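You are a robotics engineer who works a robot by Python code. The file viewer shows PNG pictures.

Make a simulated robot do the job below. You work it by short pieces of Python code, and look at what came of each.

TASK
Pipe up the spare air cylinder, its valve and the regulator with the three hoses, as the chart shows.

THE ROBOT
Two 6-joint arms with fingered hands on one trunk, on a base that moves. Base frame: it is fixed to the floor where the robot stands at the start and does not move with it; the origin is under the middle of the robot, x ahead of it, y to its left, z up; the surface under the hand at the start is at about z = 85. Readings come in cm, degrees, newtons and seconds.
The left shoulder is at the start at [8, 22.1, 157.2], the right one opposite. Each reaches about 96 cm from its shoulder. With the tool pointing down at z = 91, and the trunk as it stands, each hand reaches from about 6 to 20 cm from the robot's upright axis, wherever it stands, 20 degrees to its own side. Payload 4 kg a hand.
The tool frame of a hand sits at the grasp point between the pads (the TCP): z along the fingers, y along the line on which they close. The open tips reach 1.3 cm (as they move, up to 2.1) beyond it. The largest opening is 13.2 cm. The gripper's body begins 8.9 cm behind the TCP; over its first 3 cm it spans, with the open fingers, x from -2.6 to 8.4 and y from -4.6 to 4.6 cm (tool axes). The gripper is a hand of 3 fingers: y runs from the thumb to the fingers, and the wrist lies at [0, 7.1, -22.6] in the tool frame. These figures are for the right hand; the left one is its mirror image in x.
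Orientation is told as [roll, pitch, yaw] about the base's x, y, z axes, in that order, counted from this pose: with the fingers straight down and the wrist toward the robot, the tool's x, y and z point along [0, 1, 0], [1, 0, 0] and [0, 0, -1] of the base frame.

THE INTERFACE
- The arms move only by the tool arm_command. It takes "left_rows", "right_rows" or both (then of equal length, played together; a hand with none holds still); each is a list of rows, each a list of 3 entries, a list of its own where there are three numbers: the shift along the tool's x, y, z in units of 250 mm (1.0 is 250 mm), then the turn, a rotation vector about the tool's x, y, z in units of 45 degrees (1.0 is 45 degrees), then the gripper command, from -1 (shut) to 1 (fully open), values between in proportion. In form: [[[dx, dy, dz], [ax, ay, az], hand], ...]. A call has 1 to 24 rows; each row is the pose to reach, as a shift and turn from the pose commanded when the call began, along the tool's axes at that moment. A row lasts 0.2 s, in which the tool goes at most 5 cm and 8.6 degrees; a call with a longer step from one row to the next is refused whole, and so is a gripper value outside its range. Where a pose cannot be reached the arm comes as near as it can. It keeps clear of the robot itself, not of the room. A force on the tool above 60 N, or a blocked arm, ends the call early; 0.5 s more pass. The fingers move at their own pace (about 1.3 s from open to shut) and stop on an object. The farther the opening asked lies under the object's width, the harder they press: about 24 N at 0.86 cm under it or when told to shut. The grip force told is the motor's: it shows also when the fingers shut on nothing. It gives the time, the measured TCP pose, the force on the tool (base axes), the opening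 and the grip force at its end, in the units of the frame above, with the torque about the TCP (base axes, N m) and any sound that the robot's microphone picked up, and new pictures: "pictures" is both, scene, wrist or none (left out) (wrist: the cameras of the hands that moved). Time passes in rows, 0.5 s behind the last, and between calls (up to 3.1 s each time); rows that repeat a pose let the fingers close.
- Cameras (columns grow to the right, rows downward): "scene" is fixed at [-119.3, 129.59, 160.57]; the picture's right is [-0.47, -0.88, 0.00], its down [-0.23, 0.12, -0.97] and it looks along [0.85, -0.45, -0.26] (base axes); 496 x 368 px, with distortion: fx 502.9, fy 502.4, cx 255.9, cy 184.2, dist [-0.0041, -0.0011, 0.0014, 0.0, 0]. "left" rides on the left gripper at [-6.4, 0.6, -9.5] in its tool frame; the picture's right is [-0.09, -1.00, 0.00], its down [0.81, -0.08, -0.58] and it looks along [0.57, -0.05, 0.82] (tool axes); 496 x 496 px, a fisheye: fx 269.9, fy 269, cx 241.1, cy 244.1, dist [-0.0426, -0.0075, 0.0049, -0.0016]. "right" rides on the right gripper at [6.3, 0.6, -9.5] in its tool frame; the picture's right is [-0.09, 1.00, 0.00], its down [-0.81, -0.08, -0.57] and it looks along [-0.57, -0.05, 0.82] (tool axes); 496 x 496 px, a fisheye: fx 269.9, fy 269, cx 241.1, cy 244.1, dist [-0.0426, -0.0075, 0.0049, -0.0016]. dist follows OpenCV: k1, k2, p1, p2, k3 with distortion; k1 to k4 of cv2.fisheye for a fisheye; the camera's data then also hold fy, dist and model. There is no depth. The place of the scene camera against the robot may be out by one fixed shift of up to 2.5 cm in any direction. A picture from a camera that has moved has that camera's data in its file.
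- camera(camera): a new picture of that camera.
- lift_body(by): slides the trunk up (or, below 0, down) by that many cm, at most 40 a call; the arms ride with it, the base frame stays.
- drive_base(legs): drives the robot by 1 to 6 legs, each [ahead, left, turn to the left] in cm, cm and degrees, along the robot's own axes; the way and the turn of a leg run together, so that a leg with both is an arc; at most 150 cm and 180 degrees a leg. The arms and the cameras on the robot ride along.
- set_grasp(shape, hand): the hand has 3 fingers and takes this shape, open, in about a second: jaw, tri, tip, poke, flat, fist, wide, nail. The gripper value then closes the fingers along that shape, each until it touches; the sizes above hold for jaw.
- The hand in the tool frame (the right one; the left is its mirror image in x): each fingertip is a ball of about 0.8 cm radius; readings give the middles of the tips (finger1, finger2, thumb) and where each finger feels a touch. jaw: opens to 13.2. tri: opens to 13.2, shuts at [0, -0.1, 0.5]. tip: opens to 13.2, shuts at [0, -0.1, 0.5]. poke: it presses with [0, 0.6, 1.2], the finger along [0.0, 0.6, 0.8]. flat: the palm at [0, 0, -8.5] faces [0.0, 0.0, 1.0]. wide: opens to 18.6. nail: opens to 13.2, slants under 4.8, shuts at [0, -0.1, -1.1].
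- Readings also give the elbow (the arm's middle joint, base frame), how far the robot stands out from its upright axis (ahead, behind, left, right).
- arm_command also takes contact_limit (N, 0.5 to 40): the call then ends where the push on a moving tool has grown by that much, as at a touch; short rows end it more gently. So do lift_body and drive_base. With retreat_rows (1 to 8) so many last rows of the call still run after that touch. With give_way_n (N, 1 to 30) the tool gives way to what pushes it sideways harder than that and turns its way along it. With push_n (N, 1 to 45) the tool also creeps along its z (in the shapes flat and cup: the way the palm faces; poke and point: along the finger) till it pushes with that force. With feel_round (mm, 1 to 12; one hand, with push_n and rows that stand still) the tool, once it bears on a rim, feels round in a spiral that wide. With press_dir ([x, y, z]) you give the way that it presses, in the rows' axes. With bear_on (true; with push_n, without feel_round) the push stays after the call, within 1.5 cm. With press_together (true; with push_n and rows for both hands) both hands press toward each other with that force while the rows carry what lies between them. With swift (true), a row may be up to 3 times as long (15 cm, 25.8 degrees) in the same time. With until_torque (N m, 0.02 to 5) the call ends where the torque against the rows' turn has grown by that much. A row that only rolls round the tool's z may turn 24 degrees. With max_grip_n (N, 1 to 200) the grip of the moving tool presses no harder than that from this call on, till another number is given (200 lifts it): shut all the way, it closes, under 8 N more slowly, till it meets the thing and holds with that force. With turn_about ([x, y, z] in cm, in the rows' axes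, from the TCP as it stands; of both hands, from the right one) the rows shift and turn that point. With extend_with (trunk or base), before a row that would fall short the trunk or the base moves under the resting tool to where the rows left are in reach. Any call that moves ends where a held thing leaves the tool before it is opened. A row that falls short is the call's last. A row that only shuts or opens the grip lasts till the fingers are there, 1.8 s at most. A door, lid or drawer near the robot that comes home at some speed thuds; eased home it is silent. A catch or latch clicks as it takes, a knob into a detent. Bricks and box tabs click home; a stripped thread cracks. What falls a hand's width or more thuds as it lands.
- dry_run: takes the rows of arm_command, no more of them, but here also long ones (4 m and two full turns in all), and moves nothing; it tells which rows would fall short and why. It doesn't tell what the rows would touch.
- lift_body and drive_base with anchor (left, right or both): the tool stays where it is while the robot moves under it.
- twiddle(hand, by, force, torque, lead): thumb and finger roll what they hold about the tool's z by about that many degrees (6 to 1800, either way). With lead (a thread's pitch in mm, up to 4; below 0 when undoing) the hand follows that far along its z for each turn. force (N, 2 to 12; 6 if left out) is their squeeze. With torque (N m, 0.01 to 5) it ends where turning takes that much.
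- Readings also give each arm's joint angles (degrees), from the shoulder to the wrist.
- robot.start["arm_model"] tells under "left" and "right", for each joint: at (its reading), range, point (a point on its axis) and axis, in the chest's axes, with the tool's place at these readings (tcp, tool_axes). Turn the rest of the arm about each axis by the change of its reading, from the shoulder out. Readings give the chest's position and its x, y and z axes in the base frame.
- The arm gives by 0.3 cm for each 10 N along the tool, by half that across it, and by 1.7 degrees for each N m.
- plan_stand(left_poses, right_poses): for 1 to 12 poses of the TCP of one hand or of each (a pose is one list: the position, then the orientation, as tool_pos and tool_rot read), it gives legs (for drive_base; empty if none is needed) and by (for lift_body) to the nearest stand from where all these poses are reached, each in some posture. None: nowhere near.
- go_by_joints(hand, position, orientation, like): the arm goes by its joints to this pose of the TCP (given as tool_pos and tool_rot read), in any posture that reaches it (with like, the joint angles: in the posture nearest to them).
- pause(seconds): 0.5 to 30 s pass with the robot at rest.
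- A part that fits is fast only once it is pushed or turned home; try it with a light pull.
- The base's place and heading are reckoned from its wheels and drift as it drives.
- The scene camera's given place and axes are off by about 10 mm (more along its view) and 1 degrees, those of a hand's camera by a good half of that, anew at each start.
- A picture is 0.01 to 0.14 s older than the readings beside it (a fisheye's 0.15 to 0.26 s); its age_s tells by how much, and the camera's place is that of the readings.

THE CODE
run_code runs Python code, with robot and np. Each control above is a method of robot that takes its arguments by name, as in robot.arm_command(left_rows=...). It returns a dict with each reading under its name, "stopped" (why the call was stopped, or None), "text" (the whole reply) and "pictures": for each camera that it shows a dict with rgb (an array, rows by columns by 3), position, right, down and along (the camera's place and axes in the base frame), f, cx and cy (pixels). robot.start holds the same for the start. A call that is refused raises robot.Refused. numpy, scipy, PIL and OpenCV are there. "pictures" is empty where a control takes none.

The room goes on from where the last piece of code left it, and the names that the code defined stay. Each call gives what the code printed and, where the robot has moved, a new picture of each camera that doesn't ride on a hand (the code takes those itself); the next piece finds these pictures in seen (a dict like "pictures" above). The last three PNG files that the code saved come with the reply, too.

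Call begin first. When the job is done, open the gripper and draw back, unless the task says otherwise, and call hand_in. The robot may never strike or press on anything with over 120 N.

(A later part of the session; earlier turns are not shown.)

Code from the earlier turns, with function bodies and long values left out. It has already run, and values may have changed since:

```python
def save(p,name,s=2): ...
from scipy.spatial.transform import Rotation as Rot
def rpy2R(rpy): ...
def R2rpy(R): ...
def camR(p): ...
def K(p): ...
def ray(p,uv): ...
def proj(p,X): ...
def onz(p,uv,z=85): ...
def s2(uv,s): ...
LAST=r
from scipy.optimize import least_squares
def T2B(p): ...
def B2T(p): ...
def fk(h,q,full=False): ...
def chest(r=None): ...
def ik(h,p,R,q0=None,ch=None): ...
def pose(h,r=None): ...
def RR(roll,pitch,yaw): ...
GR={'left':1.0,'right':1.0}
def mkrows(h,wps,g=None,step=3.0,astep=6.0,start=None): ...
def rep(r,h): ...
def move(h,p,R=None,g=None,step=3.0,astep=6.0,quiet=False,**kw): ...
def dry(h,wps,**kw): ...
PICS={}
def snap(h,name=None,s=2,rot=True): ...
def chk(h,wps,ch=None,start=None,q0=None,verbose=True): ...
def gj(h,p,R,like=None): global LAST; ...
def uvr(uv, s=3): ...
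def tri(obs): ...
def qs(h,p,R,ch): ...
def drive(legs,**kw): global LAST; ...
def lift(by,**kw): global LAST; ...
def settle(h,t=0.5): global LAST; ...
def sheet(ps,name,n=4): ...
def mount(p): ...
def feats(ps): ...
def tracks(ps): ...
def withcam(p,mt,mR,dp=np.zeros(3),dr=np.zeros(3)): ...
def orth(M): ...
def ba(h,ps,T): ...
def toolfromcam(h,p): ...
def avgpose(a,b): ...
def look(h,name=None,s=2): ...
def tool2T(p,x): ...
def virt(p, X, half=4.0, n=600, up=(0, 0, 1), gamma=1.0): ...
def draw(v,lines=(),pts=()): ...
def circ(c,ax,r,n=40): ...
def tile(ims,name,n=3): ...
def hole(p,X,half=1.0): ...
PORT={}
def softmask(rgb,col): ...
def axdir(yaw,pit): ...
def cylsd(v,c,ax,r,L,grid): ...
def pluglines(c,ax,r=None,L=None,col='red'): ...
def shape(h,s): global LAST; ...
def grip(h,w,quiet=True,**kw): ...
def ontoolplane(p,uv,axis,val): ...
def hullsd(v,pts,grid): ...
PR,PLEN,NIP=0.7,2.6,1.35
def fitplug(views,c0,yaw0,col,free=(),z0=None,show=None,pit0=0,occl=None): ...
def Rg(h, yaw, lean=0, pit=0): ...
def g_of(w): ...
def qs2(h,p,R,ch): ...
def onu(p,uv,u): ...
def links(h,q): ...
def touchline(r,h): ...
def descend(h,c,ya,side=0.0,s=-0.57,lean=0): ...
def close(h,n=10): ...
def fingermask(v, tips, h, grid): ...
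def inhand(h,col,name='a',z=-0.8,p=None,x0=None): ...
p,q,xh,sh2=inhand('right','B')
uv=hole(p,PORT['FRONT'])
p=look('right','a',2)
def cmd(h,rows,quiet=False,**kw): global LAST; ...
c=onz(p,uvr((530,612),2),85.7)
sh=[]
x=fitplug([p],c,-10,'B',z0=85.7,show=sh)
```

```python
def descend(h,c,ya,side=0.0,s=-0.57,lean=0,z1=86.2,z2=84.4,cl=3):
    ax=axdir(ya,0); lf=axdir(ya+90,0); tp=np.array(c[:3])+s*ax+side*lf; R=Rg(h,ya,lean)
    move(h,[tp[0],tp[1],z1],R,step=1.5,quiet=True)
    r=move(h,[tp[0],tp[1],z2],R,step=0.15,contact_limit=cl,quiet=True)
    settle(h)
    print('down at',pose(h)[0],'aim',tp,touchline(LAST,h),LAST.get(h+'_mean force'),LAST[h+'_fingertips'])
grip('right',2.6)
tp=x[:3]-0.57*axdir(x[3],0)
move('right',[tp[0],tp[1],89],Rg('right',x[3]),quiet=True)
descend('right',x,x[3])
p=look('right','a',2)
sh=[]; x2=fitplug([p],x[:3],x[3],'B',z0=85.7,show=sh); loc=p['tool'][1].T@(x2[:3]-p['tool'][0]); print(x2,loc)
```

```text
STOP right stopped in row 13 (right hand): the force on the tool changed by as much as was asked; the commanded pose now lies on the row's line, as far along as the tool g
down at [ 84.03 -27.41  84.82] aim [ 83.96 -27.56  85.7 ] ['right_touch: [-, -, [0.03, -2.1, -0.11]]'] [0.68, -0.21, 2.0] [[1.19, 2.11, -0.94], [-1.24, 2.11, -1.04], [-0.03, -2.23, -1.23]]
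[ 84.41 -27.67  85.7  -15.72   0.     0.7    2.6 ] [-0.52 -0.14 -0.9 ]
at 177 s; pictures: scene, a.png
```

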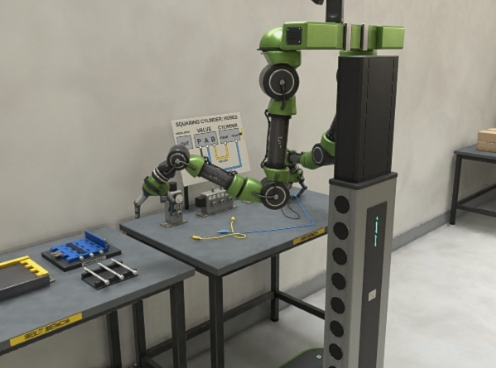

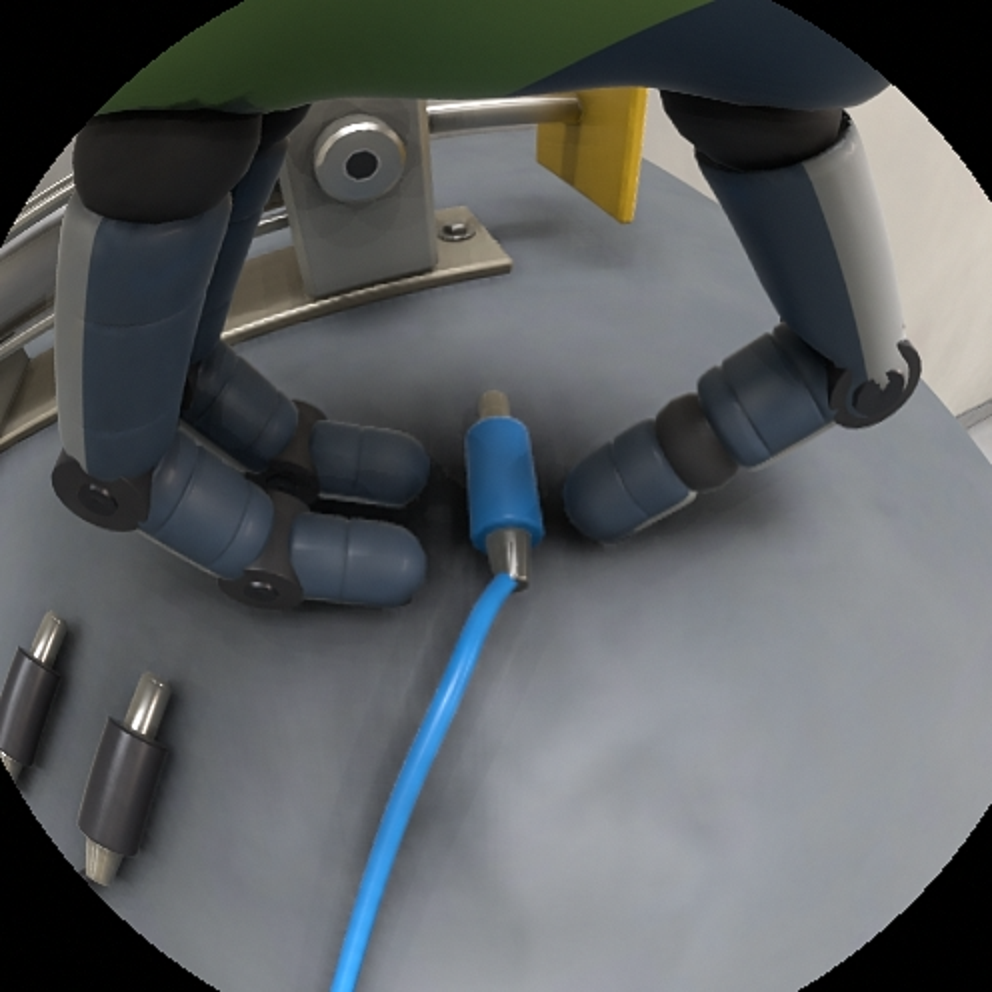

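```python
def closep(h,n=8,push=4):
    r=cmd(h,[[[0,0,0],[0,0,0],-1]]*3,quiet=True,max_grip_n=n,push_n=push); settle(h)
    print('pos',pose(h)[0],'w',LAST[h+'_gripper_width'],'gf',LAST[h+'_grip_force'],touchline(LAST,h),LAST[h+'_fingertips'])
def status(h): print('pos',pose(h)[0],'F',B2T(LAST.get(h+'_mean force',LAST[h+'_ft_force'])),'w',LAST[h+'_gripper_width'],'gf',LAST[h+'_grip_force'],touchline(LAST,h),LAST[h+'_fingertips'])
closep('right',8)
p,q,xh,sh=inhand('right','B',name='a0',z=85.7-pose('right')[0][2]); print(xh)
p0,R0g=pose('right')
move('right',p0+[0,0,0.8],R0g,step=0.4,quiet=True); settle('right',3); status('right')
p,q,xh,sh2=inhand('right','B',z=xh[2]); print(xh); tile(sh+sh2,'b.png')
```

```text
pos [ 84.   -27.57  84.9 ] w 0.81 gf 8.1 ['right_touch: [[1.15, 0.42, -0.97], [-1.08, 0.6, -0.96], [0.08, -0.78, -0.95]]'] [[1.2, 1.04, -1.03], [-1.13, 1.19, -1.08], [-0.01, -1.38, -1.3]]
[ 0.75 -0.04  0.8  -3.46  0.  ]
pos [ 84.09 -27.47  85.45] F [ 0.04  0.28 -0.2 ] w 0.79 gf 8.2 ['right_touch: [[1.13, 0.42, -1.03], [-1.07, 0.6, -0.98], [-0.04, -0.73, -1.07]]'] [[1.2, 1.04, -1.03], [-1.13, 1.19, -1.08], [-0.01, -1.38, -1.3]]
[ 0.72 -0.04  0.8  -2.84  0.  ]
at 185 s; pictures: scene, a0.png, a.png, b.png
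```

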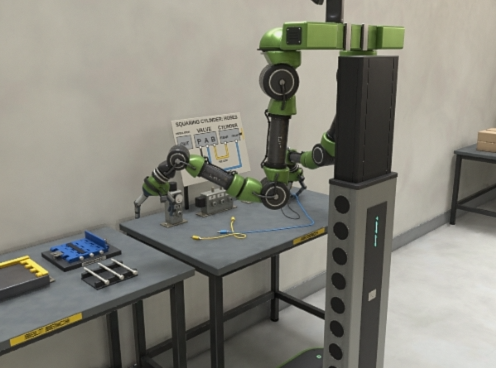

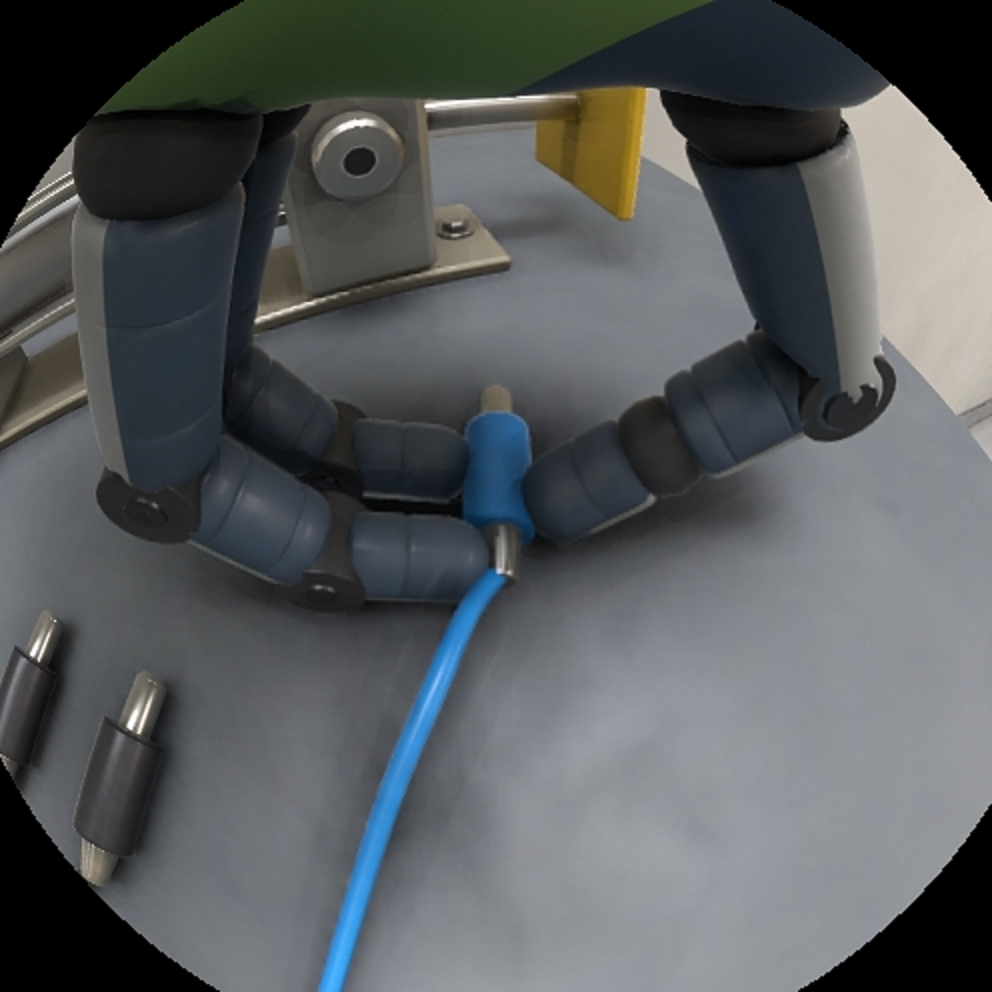

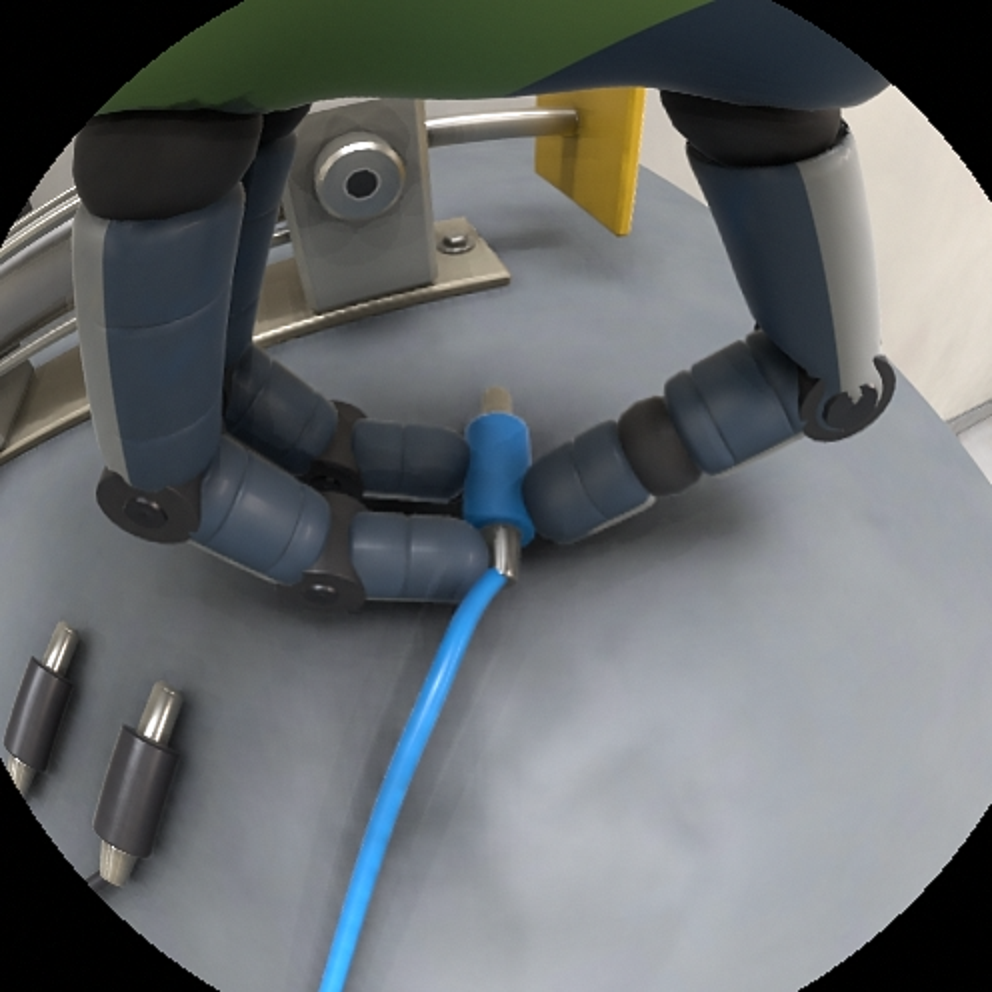

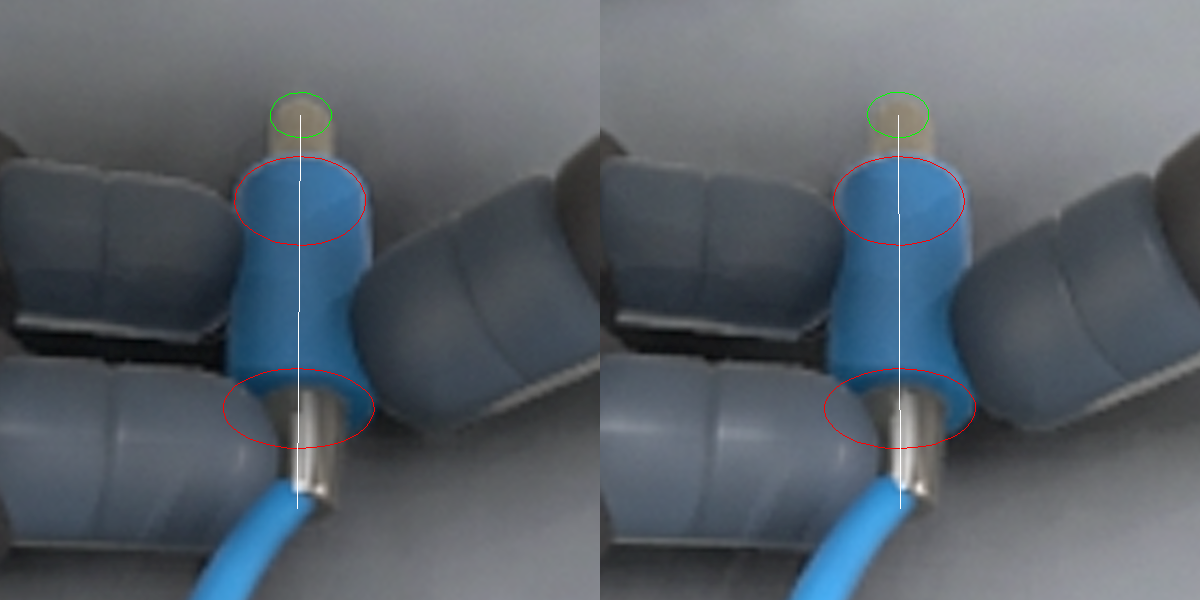

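```python
ims=[]
for n in [11,14]:
    grip('right',None,max_grip_n=n); settle('right',3); status('right')
    if LAST['right_grip_force']<2: break
    p,q,xh,sh2=inhand('right','B',z=0.85); print(n,xh); ims+=sh2
tile(ims,'b.png')
```

```text
pos [ 84.09 -27.47  85.45] F [ 0.04  0.16 -0.33] w 0.74 gf 10.9 ['right_touch: [[1.13, 0.51, -1.02], [-1.11, 0.55, -1.11], [-0.01, -0.67, -1.11]]'] [[1.2, 1.04, -1.03], [-1.1, 1.21, -1.07], [-0.06, -1.28, -1.37]]
11 [ 0.66  0.    0.85 -3.66  0.  ]
pos [ 84.09 -27.47  85.45] F [-0.06  0.02 -0.28] w 0.69 gf 13.2 ['right_touch: [[1.13, 0.38, -1.0], [-1.11, 0.59, -0.93], [-0.02, -0.69, -1.13]]'] [[1.2, 1.04, -1.03], [-1.22, 1.09, -1.0], [-0.06, -1.28, -1.37]]
14 [ 0.64  0.01  0.85 -3.91  0.  ]
at 192 s; pictures: scene, a.png, b.png
```

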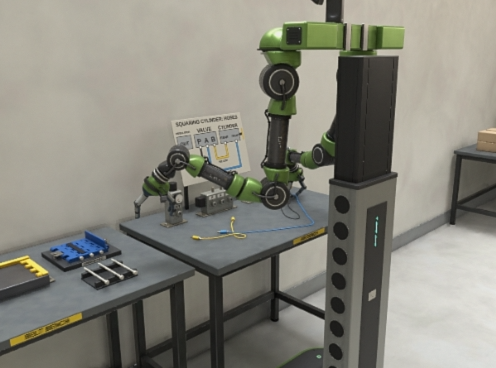

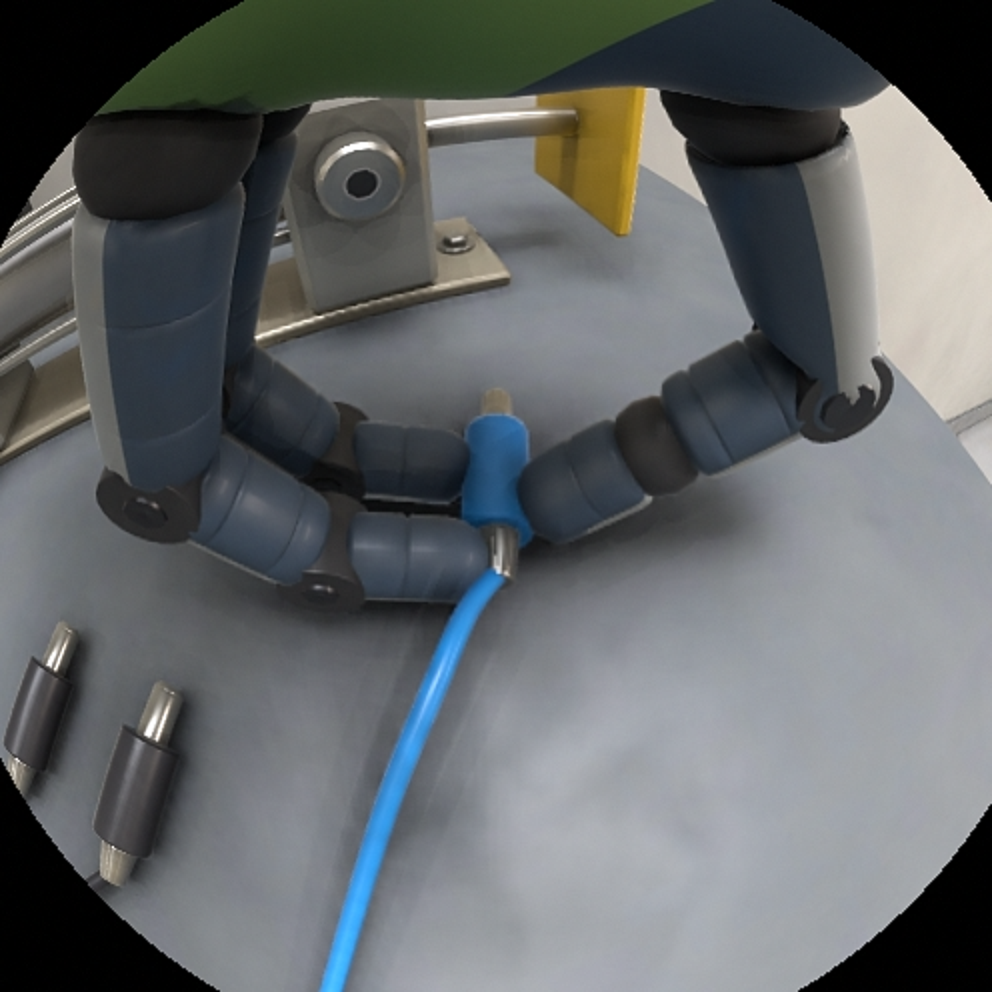

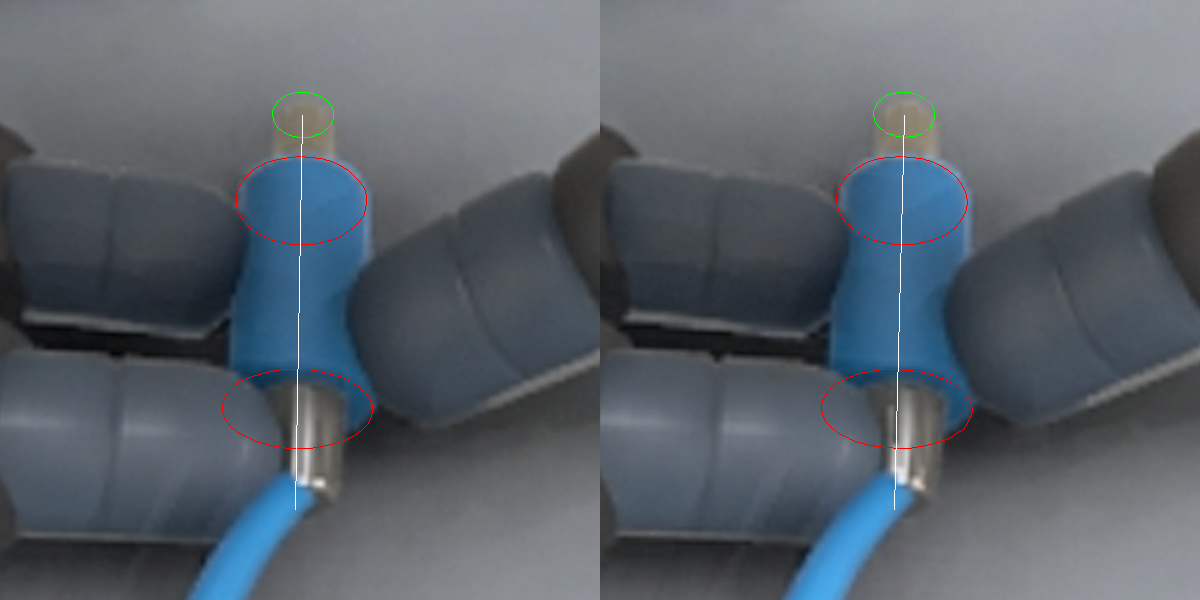

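```python
grip('right',None,max_grip_n=12)
def target(h,xh,port,gap,lean=0,pit=0,yaw=0):
    # TCP pose that puts the nipple tip 'gap' before the port face, plug axis along +u
    D=Rot.from_euler('z',yaw,degrees=True).as_matrix()@Rot.from_euler('y',-pit,degrees=True).as_matrix()@Rot.from_euler('x',lean,degrees=True).as_matrix()@Rot.from_euler('z',-xh[3],degrees=True).as_matrix()
    tip=xh[:3]+axdir(xh[3],xh[4])*(PLEN/2+NIP)
    return np.array(port)-[gap,0,0]-D@tip, D@Rg(h,0)
def plugnow(h,xh,tool=None):
    tp,tR=tool or pose(h); D=tR@Rg(h,0).T; return tp+D@xh[:3], D@axdir(xh[3],xh[4])
def check(h,col,port,z,name='a',x0=None):
    p,q,xh,sh=inhand(h,col,name=name,z=z,x0=x0)
    c,ax=plugnow(h,xh,p['tool']); tip=c+ax*(PLEN/2+NIP)
    H=onu(p,hole(p,port),port[0])
    print('inhand',xh,'tip',tip,'axis',np.degrees(ax[1:]),'hole',H,'hole-tip',H-tip)
    v=virt(p,(c+H)/2,4,800,gamma=.8)
    draw(v,pluglines(c,ax)+[(circ(H,[1,0,0],.36),'yellow'),(circ([H[0],tip[1],tip[2]],[1,0,0],.36),'lime')]).save('b.png')
    return xh,H
xh[3]=-2.5
p0,R0g=pose('right'); move('right',p0+[0,0,2.5],R0g,step=0.8,quiet=True)
move('right',*target('right',xh,[91.71,-26.7,90.43],3.5),step=1.2,astep=3,quiet=True)
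move('right',*target('right',xh,[91.71,-26.7,90.43],1.5),step=1.0,quiet=True); settle('right'); status('right')
xh,H=check('right','B',PORT['FRONT']+[0,.15,0],0.85)
```

```text
pos [ 86.95 -26.81  89.58] F [ 0.03 -0.07 -0.24] w 0.68 gf 11.7 ['right_touch: [[1.13, 0.4, -0.94], [-1.11, 0.58, -0.94], [0.02, -0.66, -1.13]]'] [[1.2, 1.04, -1.03], [-1.22, 1.09, -1.0], [-0.06, -1.28, -1.37]]
inhand [ 0.64  0.01  0.85 -3.33  0.  ] tip [ 90.2  -26.78  90.47] axis [-0.97  0.23] hole [ 91.71 -26.77  90.43] hole-tip [ 1.51  0.01 -0.05]
at 197 s; pictures: scene, a.png, b.png
```

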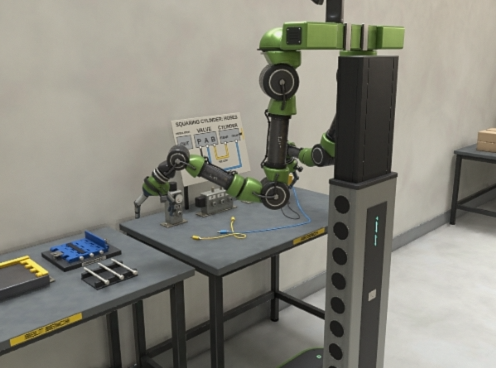

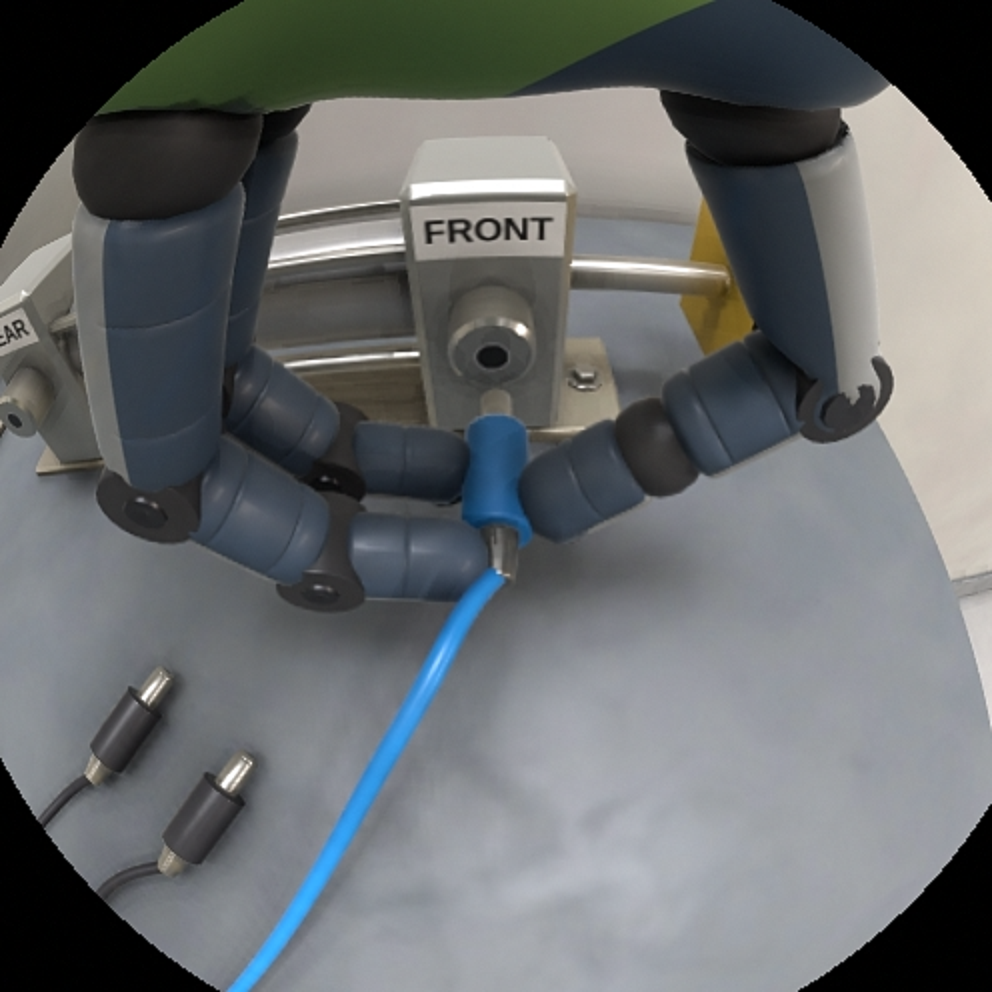

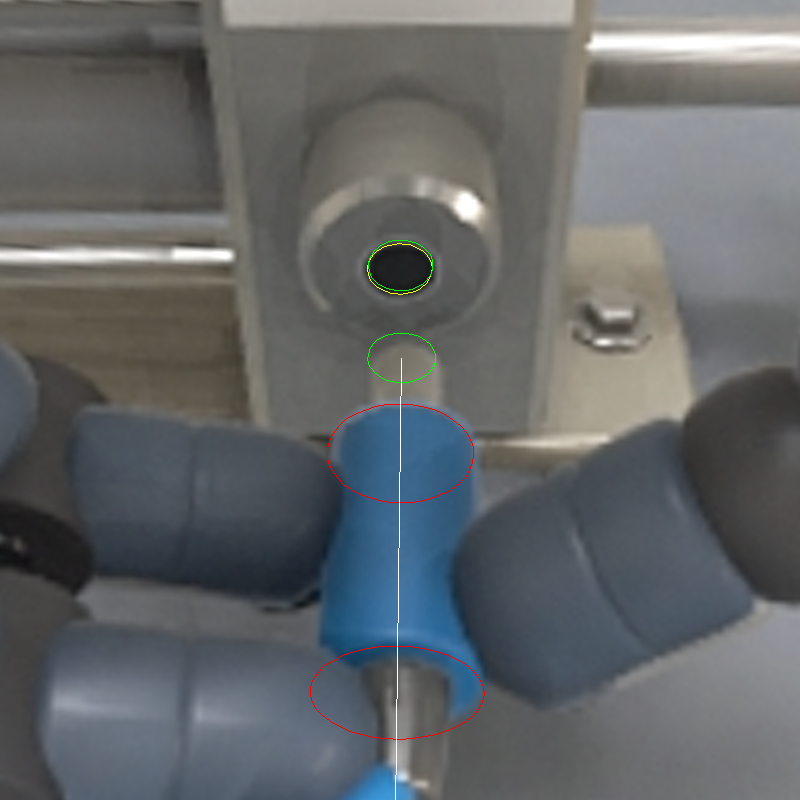

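```python
def rel(h,d,step=0.15,hold=0,quiet=False,g=None,**kw):
    d=np.array(d,float); R=pose(h)[1]; n=int(min(24-hold,max(1,np.ceil(np.linalg.norm(d)/step)))); g=GR[h] if g is None else g
    rows=[[list(R.T@d*i/n/25),[0,0,0],g] for i in range(1,n+1)]; rows+=[rows[-1]]*hold
    return cmd(h,rows,quiet=quiet,**kw)
rel('right',[2.9,0.03,-0.03],contact_limit=4); settle('right'); status('right')
xh,H_=check('right','B',H,0.85,x0=xh)
```

```text
right t 200.6 pos [ 88.96 -26.63  89.5 ] rpy [-0.4  0.  92.4] F [ 0.65 -0.94  0.3 ] w 0.66 gf 11.8 q [12.6, 23.7, 0.0, 67.1, -38.8, -80.6, -101.8] stopped stopped in row 16 (right hand): the force on the tool changed by as much as was asked; the commanded pose now lies on the row's line, as far along as the tool got
  >> right_touch: [[1.12, 0.45, -0.94], [-1.09, 0.56, -0.93], [-0.01, -0.72, -1.12]]
  >> right joints allow a turn about the tool's z of: [280.0, -60.0]
  >> stopped in row 16 (right hand): the force on the tool changed by as much as was asked; the commanded pose now lies on the row's line, as far along as the tool got
pos [ 88.95 -26.62  89.5 ] F [ 1.97 -0.38  0.12] w 0.66 gf 12.2 ['right_touch: [[1.11, 0.44, -0.83], [-1.11, 0.6, -1.03], [0.0, -0.65, -1.05]]'] [[1.2, 1.04, -1.03], [-1.22, 1.09, -1.0], [-0.06, -1.28, -1.37]]
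inhand [ 0.68  0.01  0.85 -3.03  0.  ] tip [ 92.26 -26.63  90.39] axis [-0.65  0.32] hole [ 91.71 -26.1   90.69] hole-tip [-0.55  0.53  0.3 ]
at 201 s; pictures: scene, a.png, b.png
```

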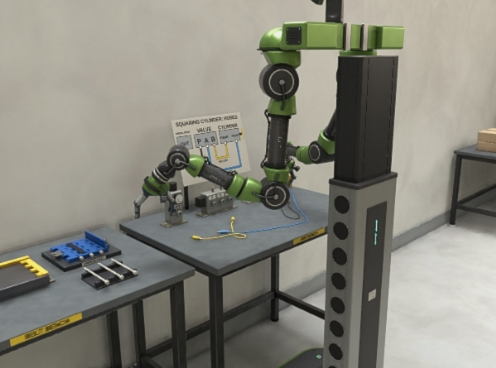

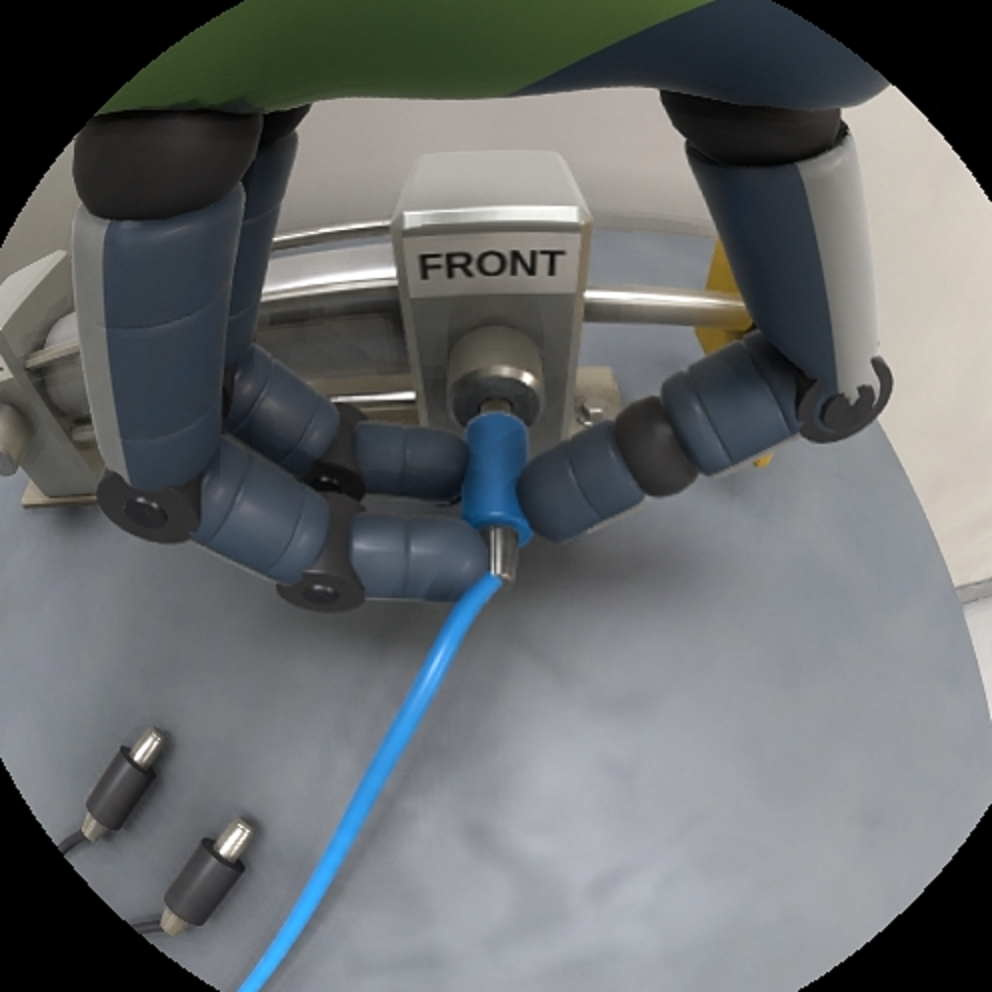

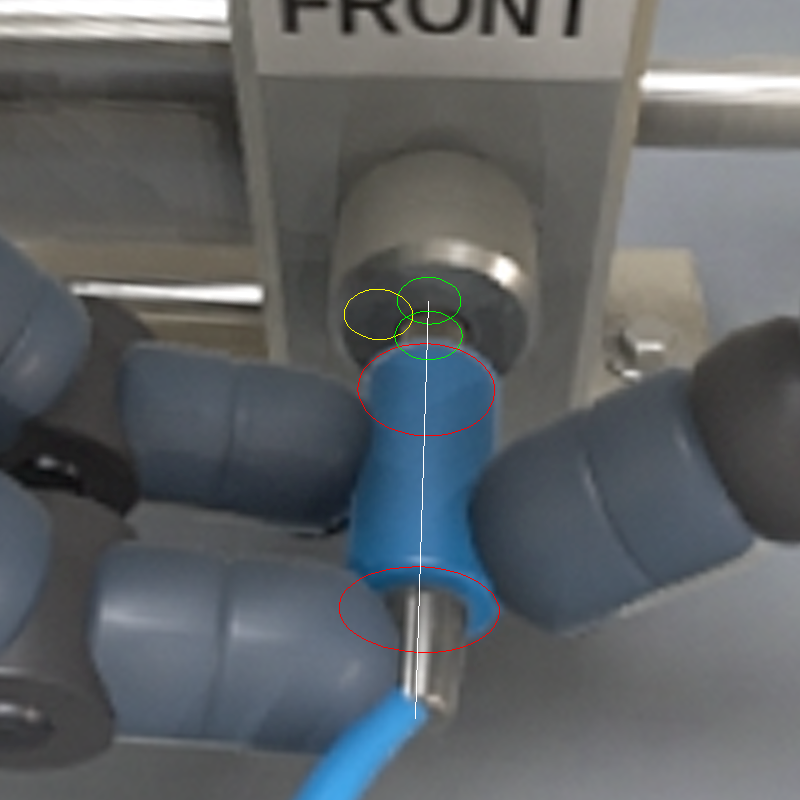

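```python
def sounds(r): return [l for l in r['text'].split('\n') if 'sound' in l.lower() or 'click' in l.lower() or 'thud' in l.lower()]
def pushsteps(h,n,d=0.2,fmax=16):
    for i in range(n):
        r=rel(h,[d,0,0],step=0.1,hold=3,quiet=True); F=B2T(r.get(h+'_mean force',r[h+'_ft_force']))
        print(i,pose(h)[0],'F',F,'w',r[h+'_gripper_width'],'gf',r[h+'_grip_force'],sounds(r),touchline(r,h))
        if sounds(r) or -F[0]>fmax or r['stopped']: break
pushsteps('right',6,fmax=12)
p,q,xh,sh=inhand('right','B',z=0.85,x0=xh); print(xh); tile(sh,'b.png')
```

```text
0 [ 88.97 -26.64  89.53] F [-1.31  0.12  0.47] w 0.66 gf 11.9 [] ['right_touch: [[1.1, 0.4, -0.85], [-1.11, 0.58, -1.06], [0.04, -0.75, -1.08]]']
1 [ 89.08 -26.63  89.67] F [-3.9   0.46  0.15] w 0.7 gf 11.9 [] ['right_touch: [[1.16, 0.35, -0.88], [-1.14, 0.55, -1.02], [-0.07, -0.74, -1.12]]']
2 [ 89.2  -26.75  89.56] F [-6.86  0.47  0.08] w 0.7 gf 11.1 [] ['right_touch: [[1.06, 0.35, -0.92], [-1.08, 0.57, -1.0], [0.04, -0.7, -1.11]]']
3 [ 89.22 -26.67  89.63] F [-9.48  0.49  0.77] w 0.7 gf 12.1 [] ['right_touch: [[1.02, 0.4, -0.85], [-1.08, 0.54, -0.99], [0.02, -0.79, -1.13]]']
4 [ 89.43 -26.63  89.61] F [-11.34   0.34   0.89] w 0.7 gf 12.1 [] ['right_touch: [[1.03, 0.49, -0.84], [-1.14, 0.65, -1.07], [0.04, -0.74, -1.09]]']
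5 [ 89.49 -26.68  89.5 ] F [-14.45   1.     1.13] w 0.7 gf 12.0 [] ['right_touch: [[0.88, 0.51, -0.74], [-1.13, 0.63, -1.03], [-0.05, -0.76, -1.12]]']
[ 0.54  0.03  0.85 -1.77  0.  ]
at 208 s; pictures: scene, a.png, b.png
```

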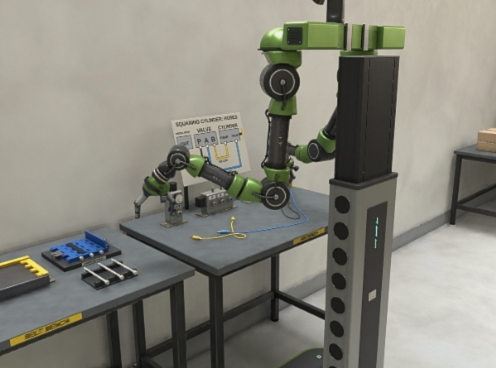

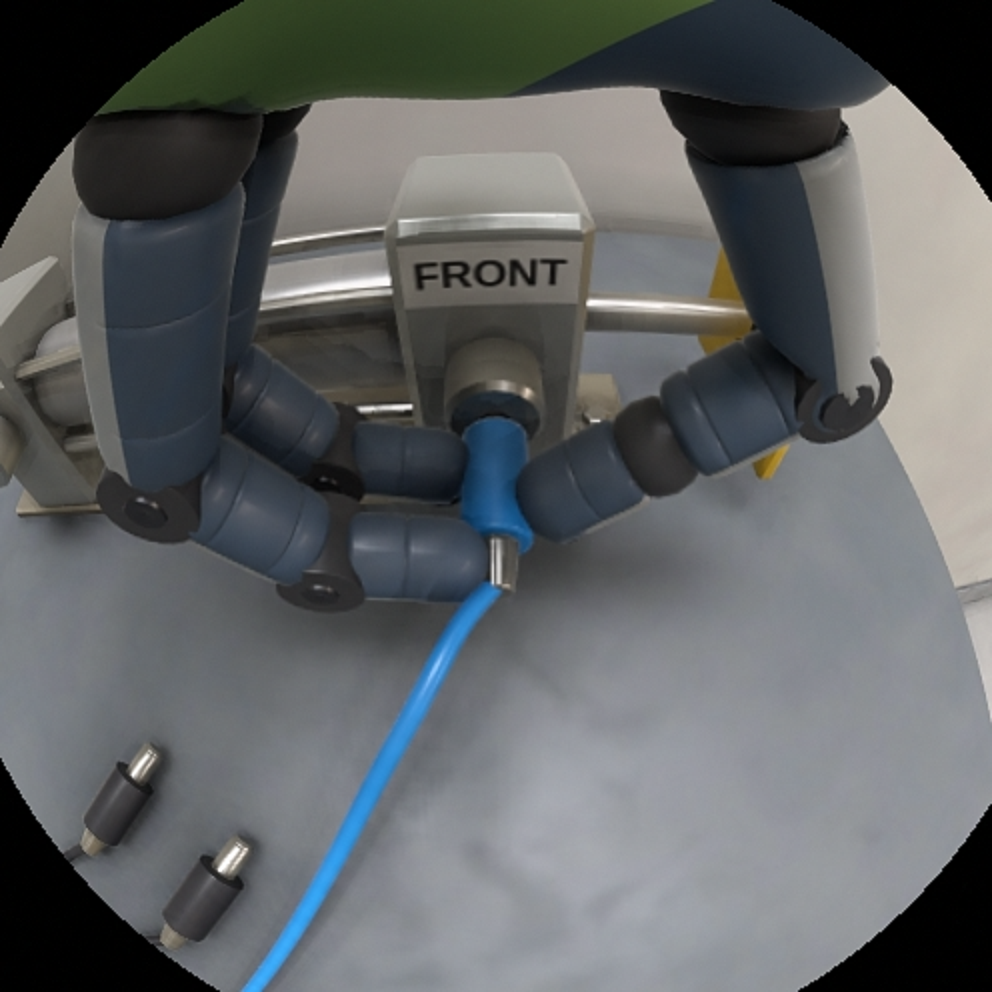

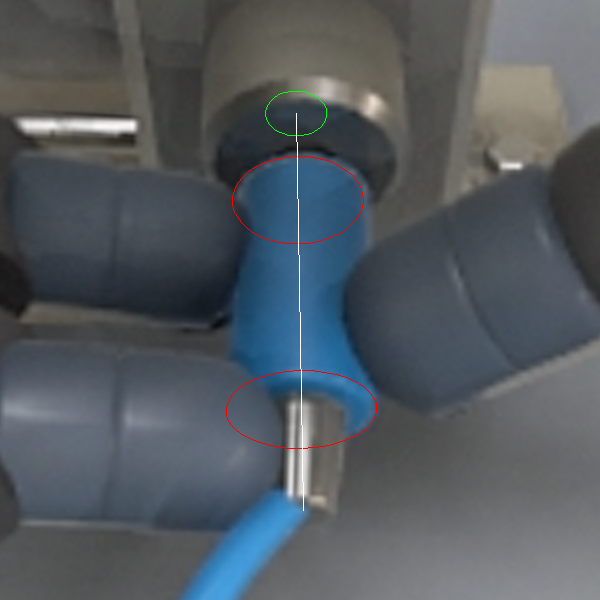

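```python
grip('right',None,max_grip_n=17); settle('right'); status('right')
pushsteps('right',5,d=0.2,fmax=24)
p,q,xh,sh=inhand('right','B',z=0.85,x0=xh); print(xh,plugnow('right',xh,p['tool'])); tile(sh,'b.png')
```

```text
pos [ 89.49 -26.69  89.48] F [-14.2    0.76   1.38] w 0.7 gf 17.6 ['right_touch: [[0.91, 0.52, -0.8], [-1.12, 0.57, -1.07], [-0.01, -0.55, -1.26]]'] [[1.2, 1.04, -1.03], [-1.22, 1.18, -1.01], [-0.01, -1.18, -1.35]]
0 [ 89.85 -26.74  89.55] F [-10.58   0.91   1.16] w 0.7 gf 17.0 [] ['right_touch: [[0.82, 0.45, -0.86], [-1.09, 0.59, -0.99], [0.04, -0.68, -1.22]]']
1 [ 89.91 -26.74  89.57] F [-14.97   0.32   0.89] w 0.7 gf 16.9 [] ['right_touch: [[0.87, 0.52, -0.76], [-1.18, 0.53, -0.95], [0.01, -0.56, -1.25]]']
2 [ 89.9  -26.75  89.57] F [-18.58   0.68   2.07] w 0.7 gf 17.0 [] ['right_touch: [[0.82, 0.52, -0.68], [-1.15, 0.52, -1.01], [-0.01, -0.57, -1.25]]']
3 [ 89.8  -26.78  89.49] F [-22.02   0.21   3.09] w 0.71 gf 16.6 [] ['right_touch: [[0.79, 0.55, -0.76], [-1.07, 0.62, -1.0], [-0.01, -0.61, -1.25]]']
4 [ 89.8  -26.78  89.5 ] F [-25.16   0.79   2.18] w 0.71 gf 17.0 [] ['right_touch: [[0.81, 0.44, -0.77], [-1.14, 0.61, -0.96], [-0.05, -0.52, -1.19]]']
[ 0.94  0.01  0.85 -0.67  0.  ] (array([ 90.85, -26.67,  90.33]), array([ 1.  ,  0.03, -0.  ]))
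at 214 s; pictures: scene, a.png, b.png
```

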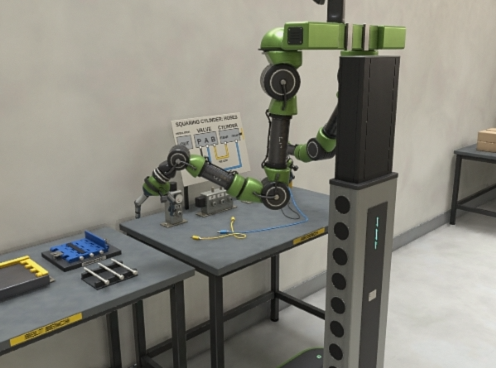

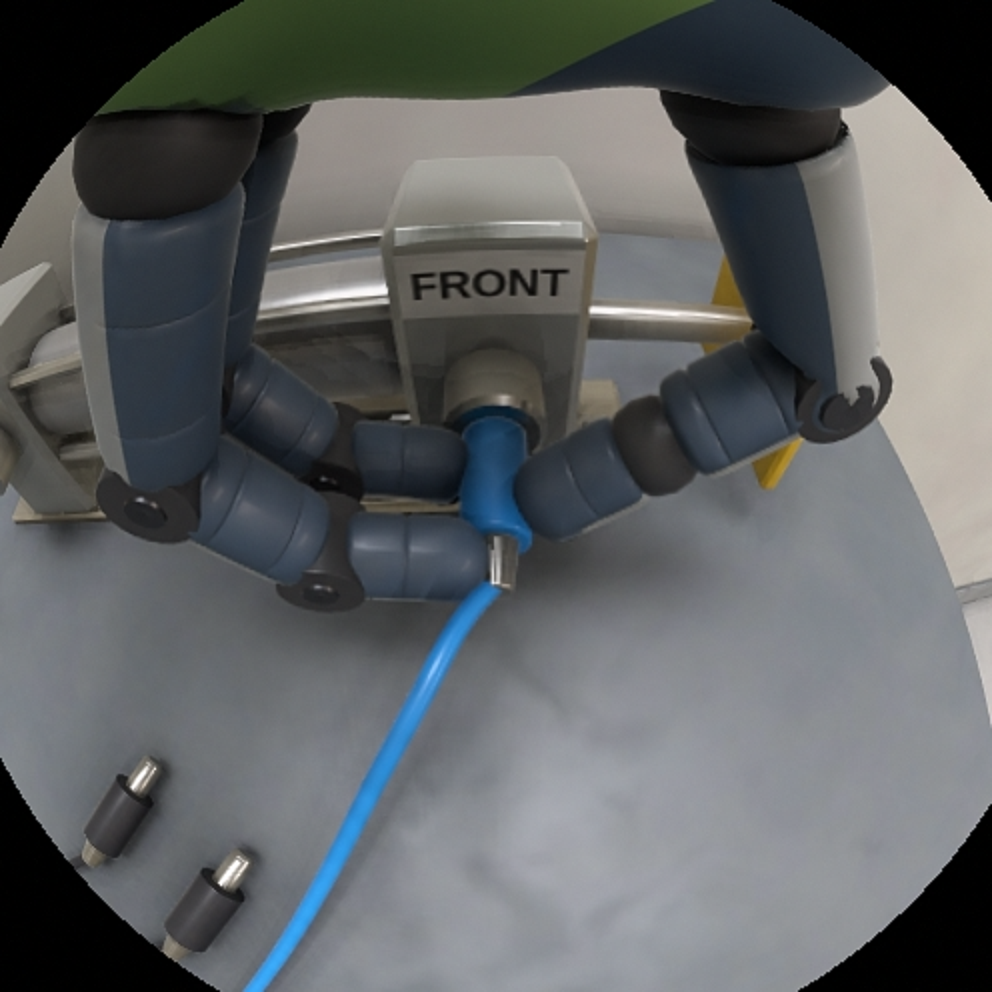

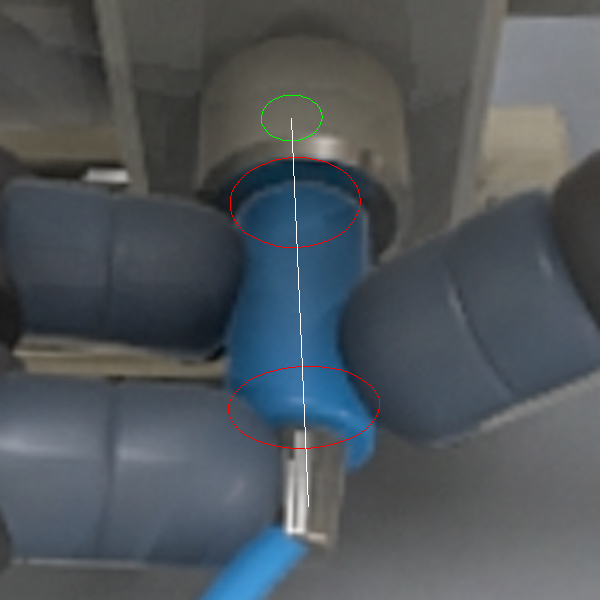

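```python
print(LAST['text'])
def pull(h,fpull=6,maxn=14):
    for i in range(maxn):
        F=B2T(LAST.get(h+'_mean force',LAST[h+'_ft_force']))
        d=0.6 if F[0]<-12 else (0.3 if F[0]<-3 else 0.15)
        r=rel(h,[-d,0,0],step=0.15,hold=3,quiet=True); F=B2T(r.get(h+'_mean force',r[h+'_ft_force']))
        print(i,pose(h)[0],'F',F,sounds(r))
        if F[0]>fpull or r['stopped']: break
pull('right')
p=look('right','a',2)
```

```text
time: 214.3
left_tool_pos: [45.05, 83.3, 103.11]
left_tool_rot: [22.3, 0.0, -92.6]
left_ft_force: [-0.7, -0.1, 0.0]
left_mean force: [0.24, -0.05, 0.28]
left_ft_torque: [0.02, -0.03, 0.02]
left_gripper_width: 10.09
left_grip_force: 0.0
left_shape: jaw
left_fingertips: [[-1.24, 5.81, 0.6], [1.16, 5.73, 0.48], [0.0, -5.79, 0.34]]
left_joint angles: [51.9, -3.4, 0.0, 122.2, 4.5, -74.2, -153.1]
left_elbow: [24.91, 46.85, 110.68]
right_tool_pos: [93.7, 1.14, 89.5]
right_tool_rot: [0.2, -0.1, 109.6]
right_ft_force: [-24.6, -7.2, 2.6]
right_mean force: [-24.26, -6.73, 2.18]
right_ft_torque: [0.07, -0.18, 0.08]
right_gripper_width: 0.71
right_grip_force: 17.0
right_shape: nail
right_fingertips: [[1.2, 1.04, -1.03], [-1.22, 1.18, -1.01], [-0.01, -1.18, -1.35]]
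right_touch: [[0.81, 0.44, -0.77], [-1.14, 0.61, -0.96], [-0.05, -0.52, -1.19]]
right_joint angles: [12.3, 26.7, 0.0, 61.8, -39.2, -79.7, -100.6]
right_elbow: [57.62, 5.27, 116.77]
right joints allow a turn about the tool's z of: [60.0, -60.0]
trunk travel left (down, up): [-73.7, 10.3]
robot x, y, heading: [22.96, 21.96, 17.2]
stands out: [65.6, 29.0, 60.4, 47.8]
chest position: [23.1, 22.05, 148.57]
chest axes: [[0.9552, 0.2959, 0.0015], [-0.2959, 0.9552, -0.0004], [-0.0015, -0.0001, 1.0]]
0 [ 89.79 -26.77  89.51] F [-16.69  -0.07   2.13] []
1 [ 89.72 -26.74  89.6 ] F [-3.7   1.08 -0.05] []
2 [ 89.68 -26.74  89.64] F [ 4.29  1.03 -1.4 ] []
3 [ 89.74 -26.74  89.51] F [ 6.77  0.1  -0.62] []
at 219 s; pictures: scene, a.png
```

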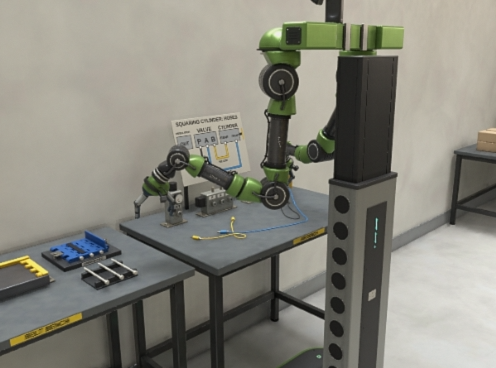

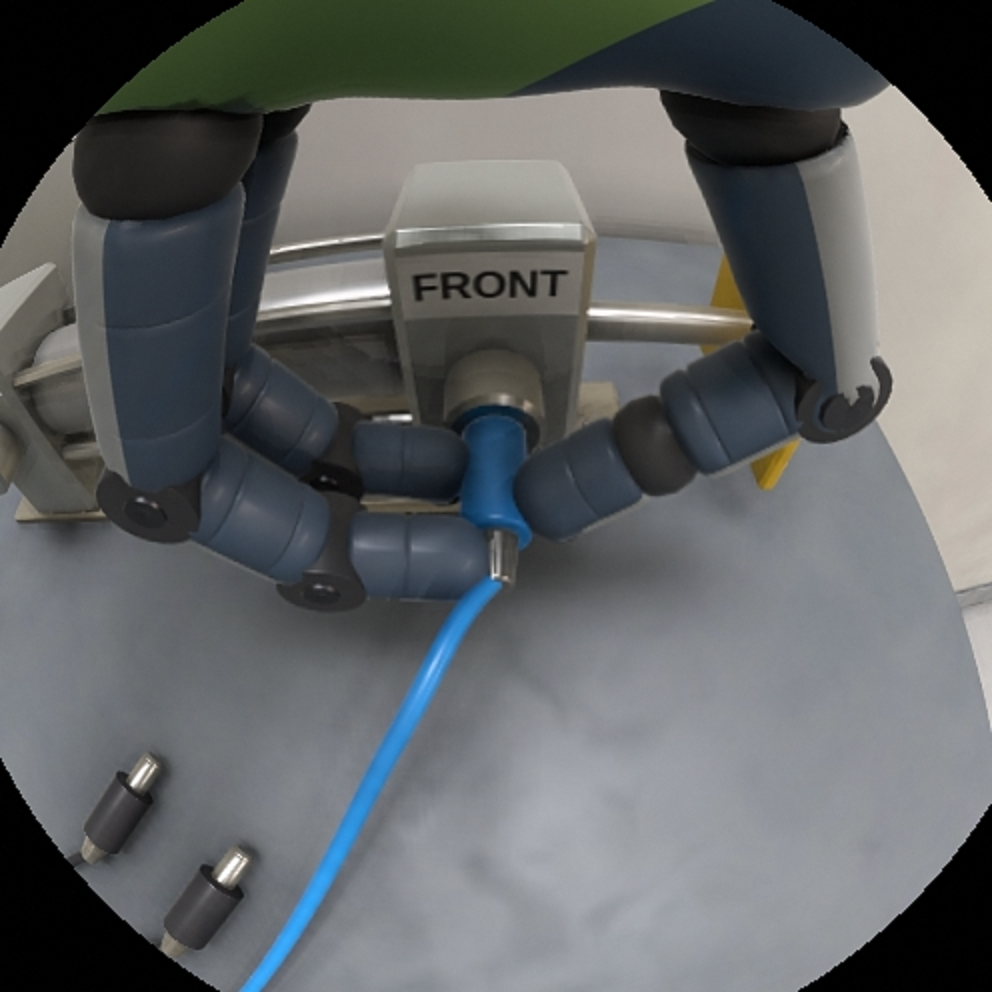

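```python
def release(h,w=2.6,up=5,back=2.0):
    F=B2T(LAST.get(h+'_mean force',LAST[h+'_ft_force']))
    rel(h,[F[0]*0.05,0,0],step=0.15,hold=2,quiet=True)
    grip(h,w); settle(h); status(h)
    rel(h,[-0.3,0,2.2],step=0.5,quiet=True); rel(h,[-back,0,up-2.2],step=1,quiet=True)
release('right')
grip('right',4.6)
move('right',[83,-24,96],Rg('right',-25,0,5),quiet=True); settle('right')
p=look('right','a',2)
H=np.array([91.71,-26.72,90.43]); c=H-[1.3,0,0]
draw(virt(p,c,3.5,700),pluglines(c,np.array([1.,0,0]))).save('b.png')
```

```text
pos [ 89.7  -26.72  89.53] F [-0.19  0.03  0.31] w 2.63 gf 0.1 [] [[1.18, 2.11, -1.04], [-1.18, 2.11, -1.15], [-0.03, -2.26, -1.21]]
at 227 s; pictures: scene, a.png, b.png
```

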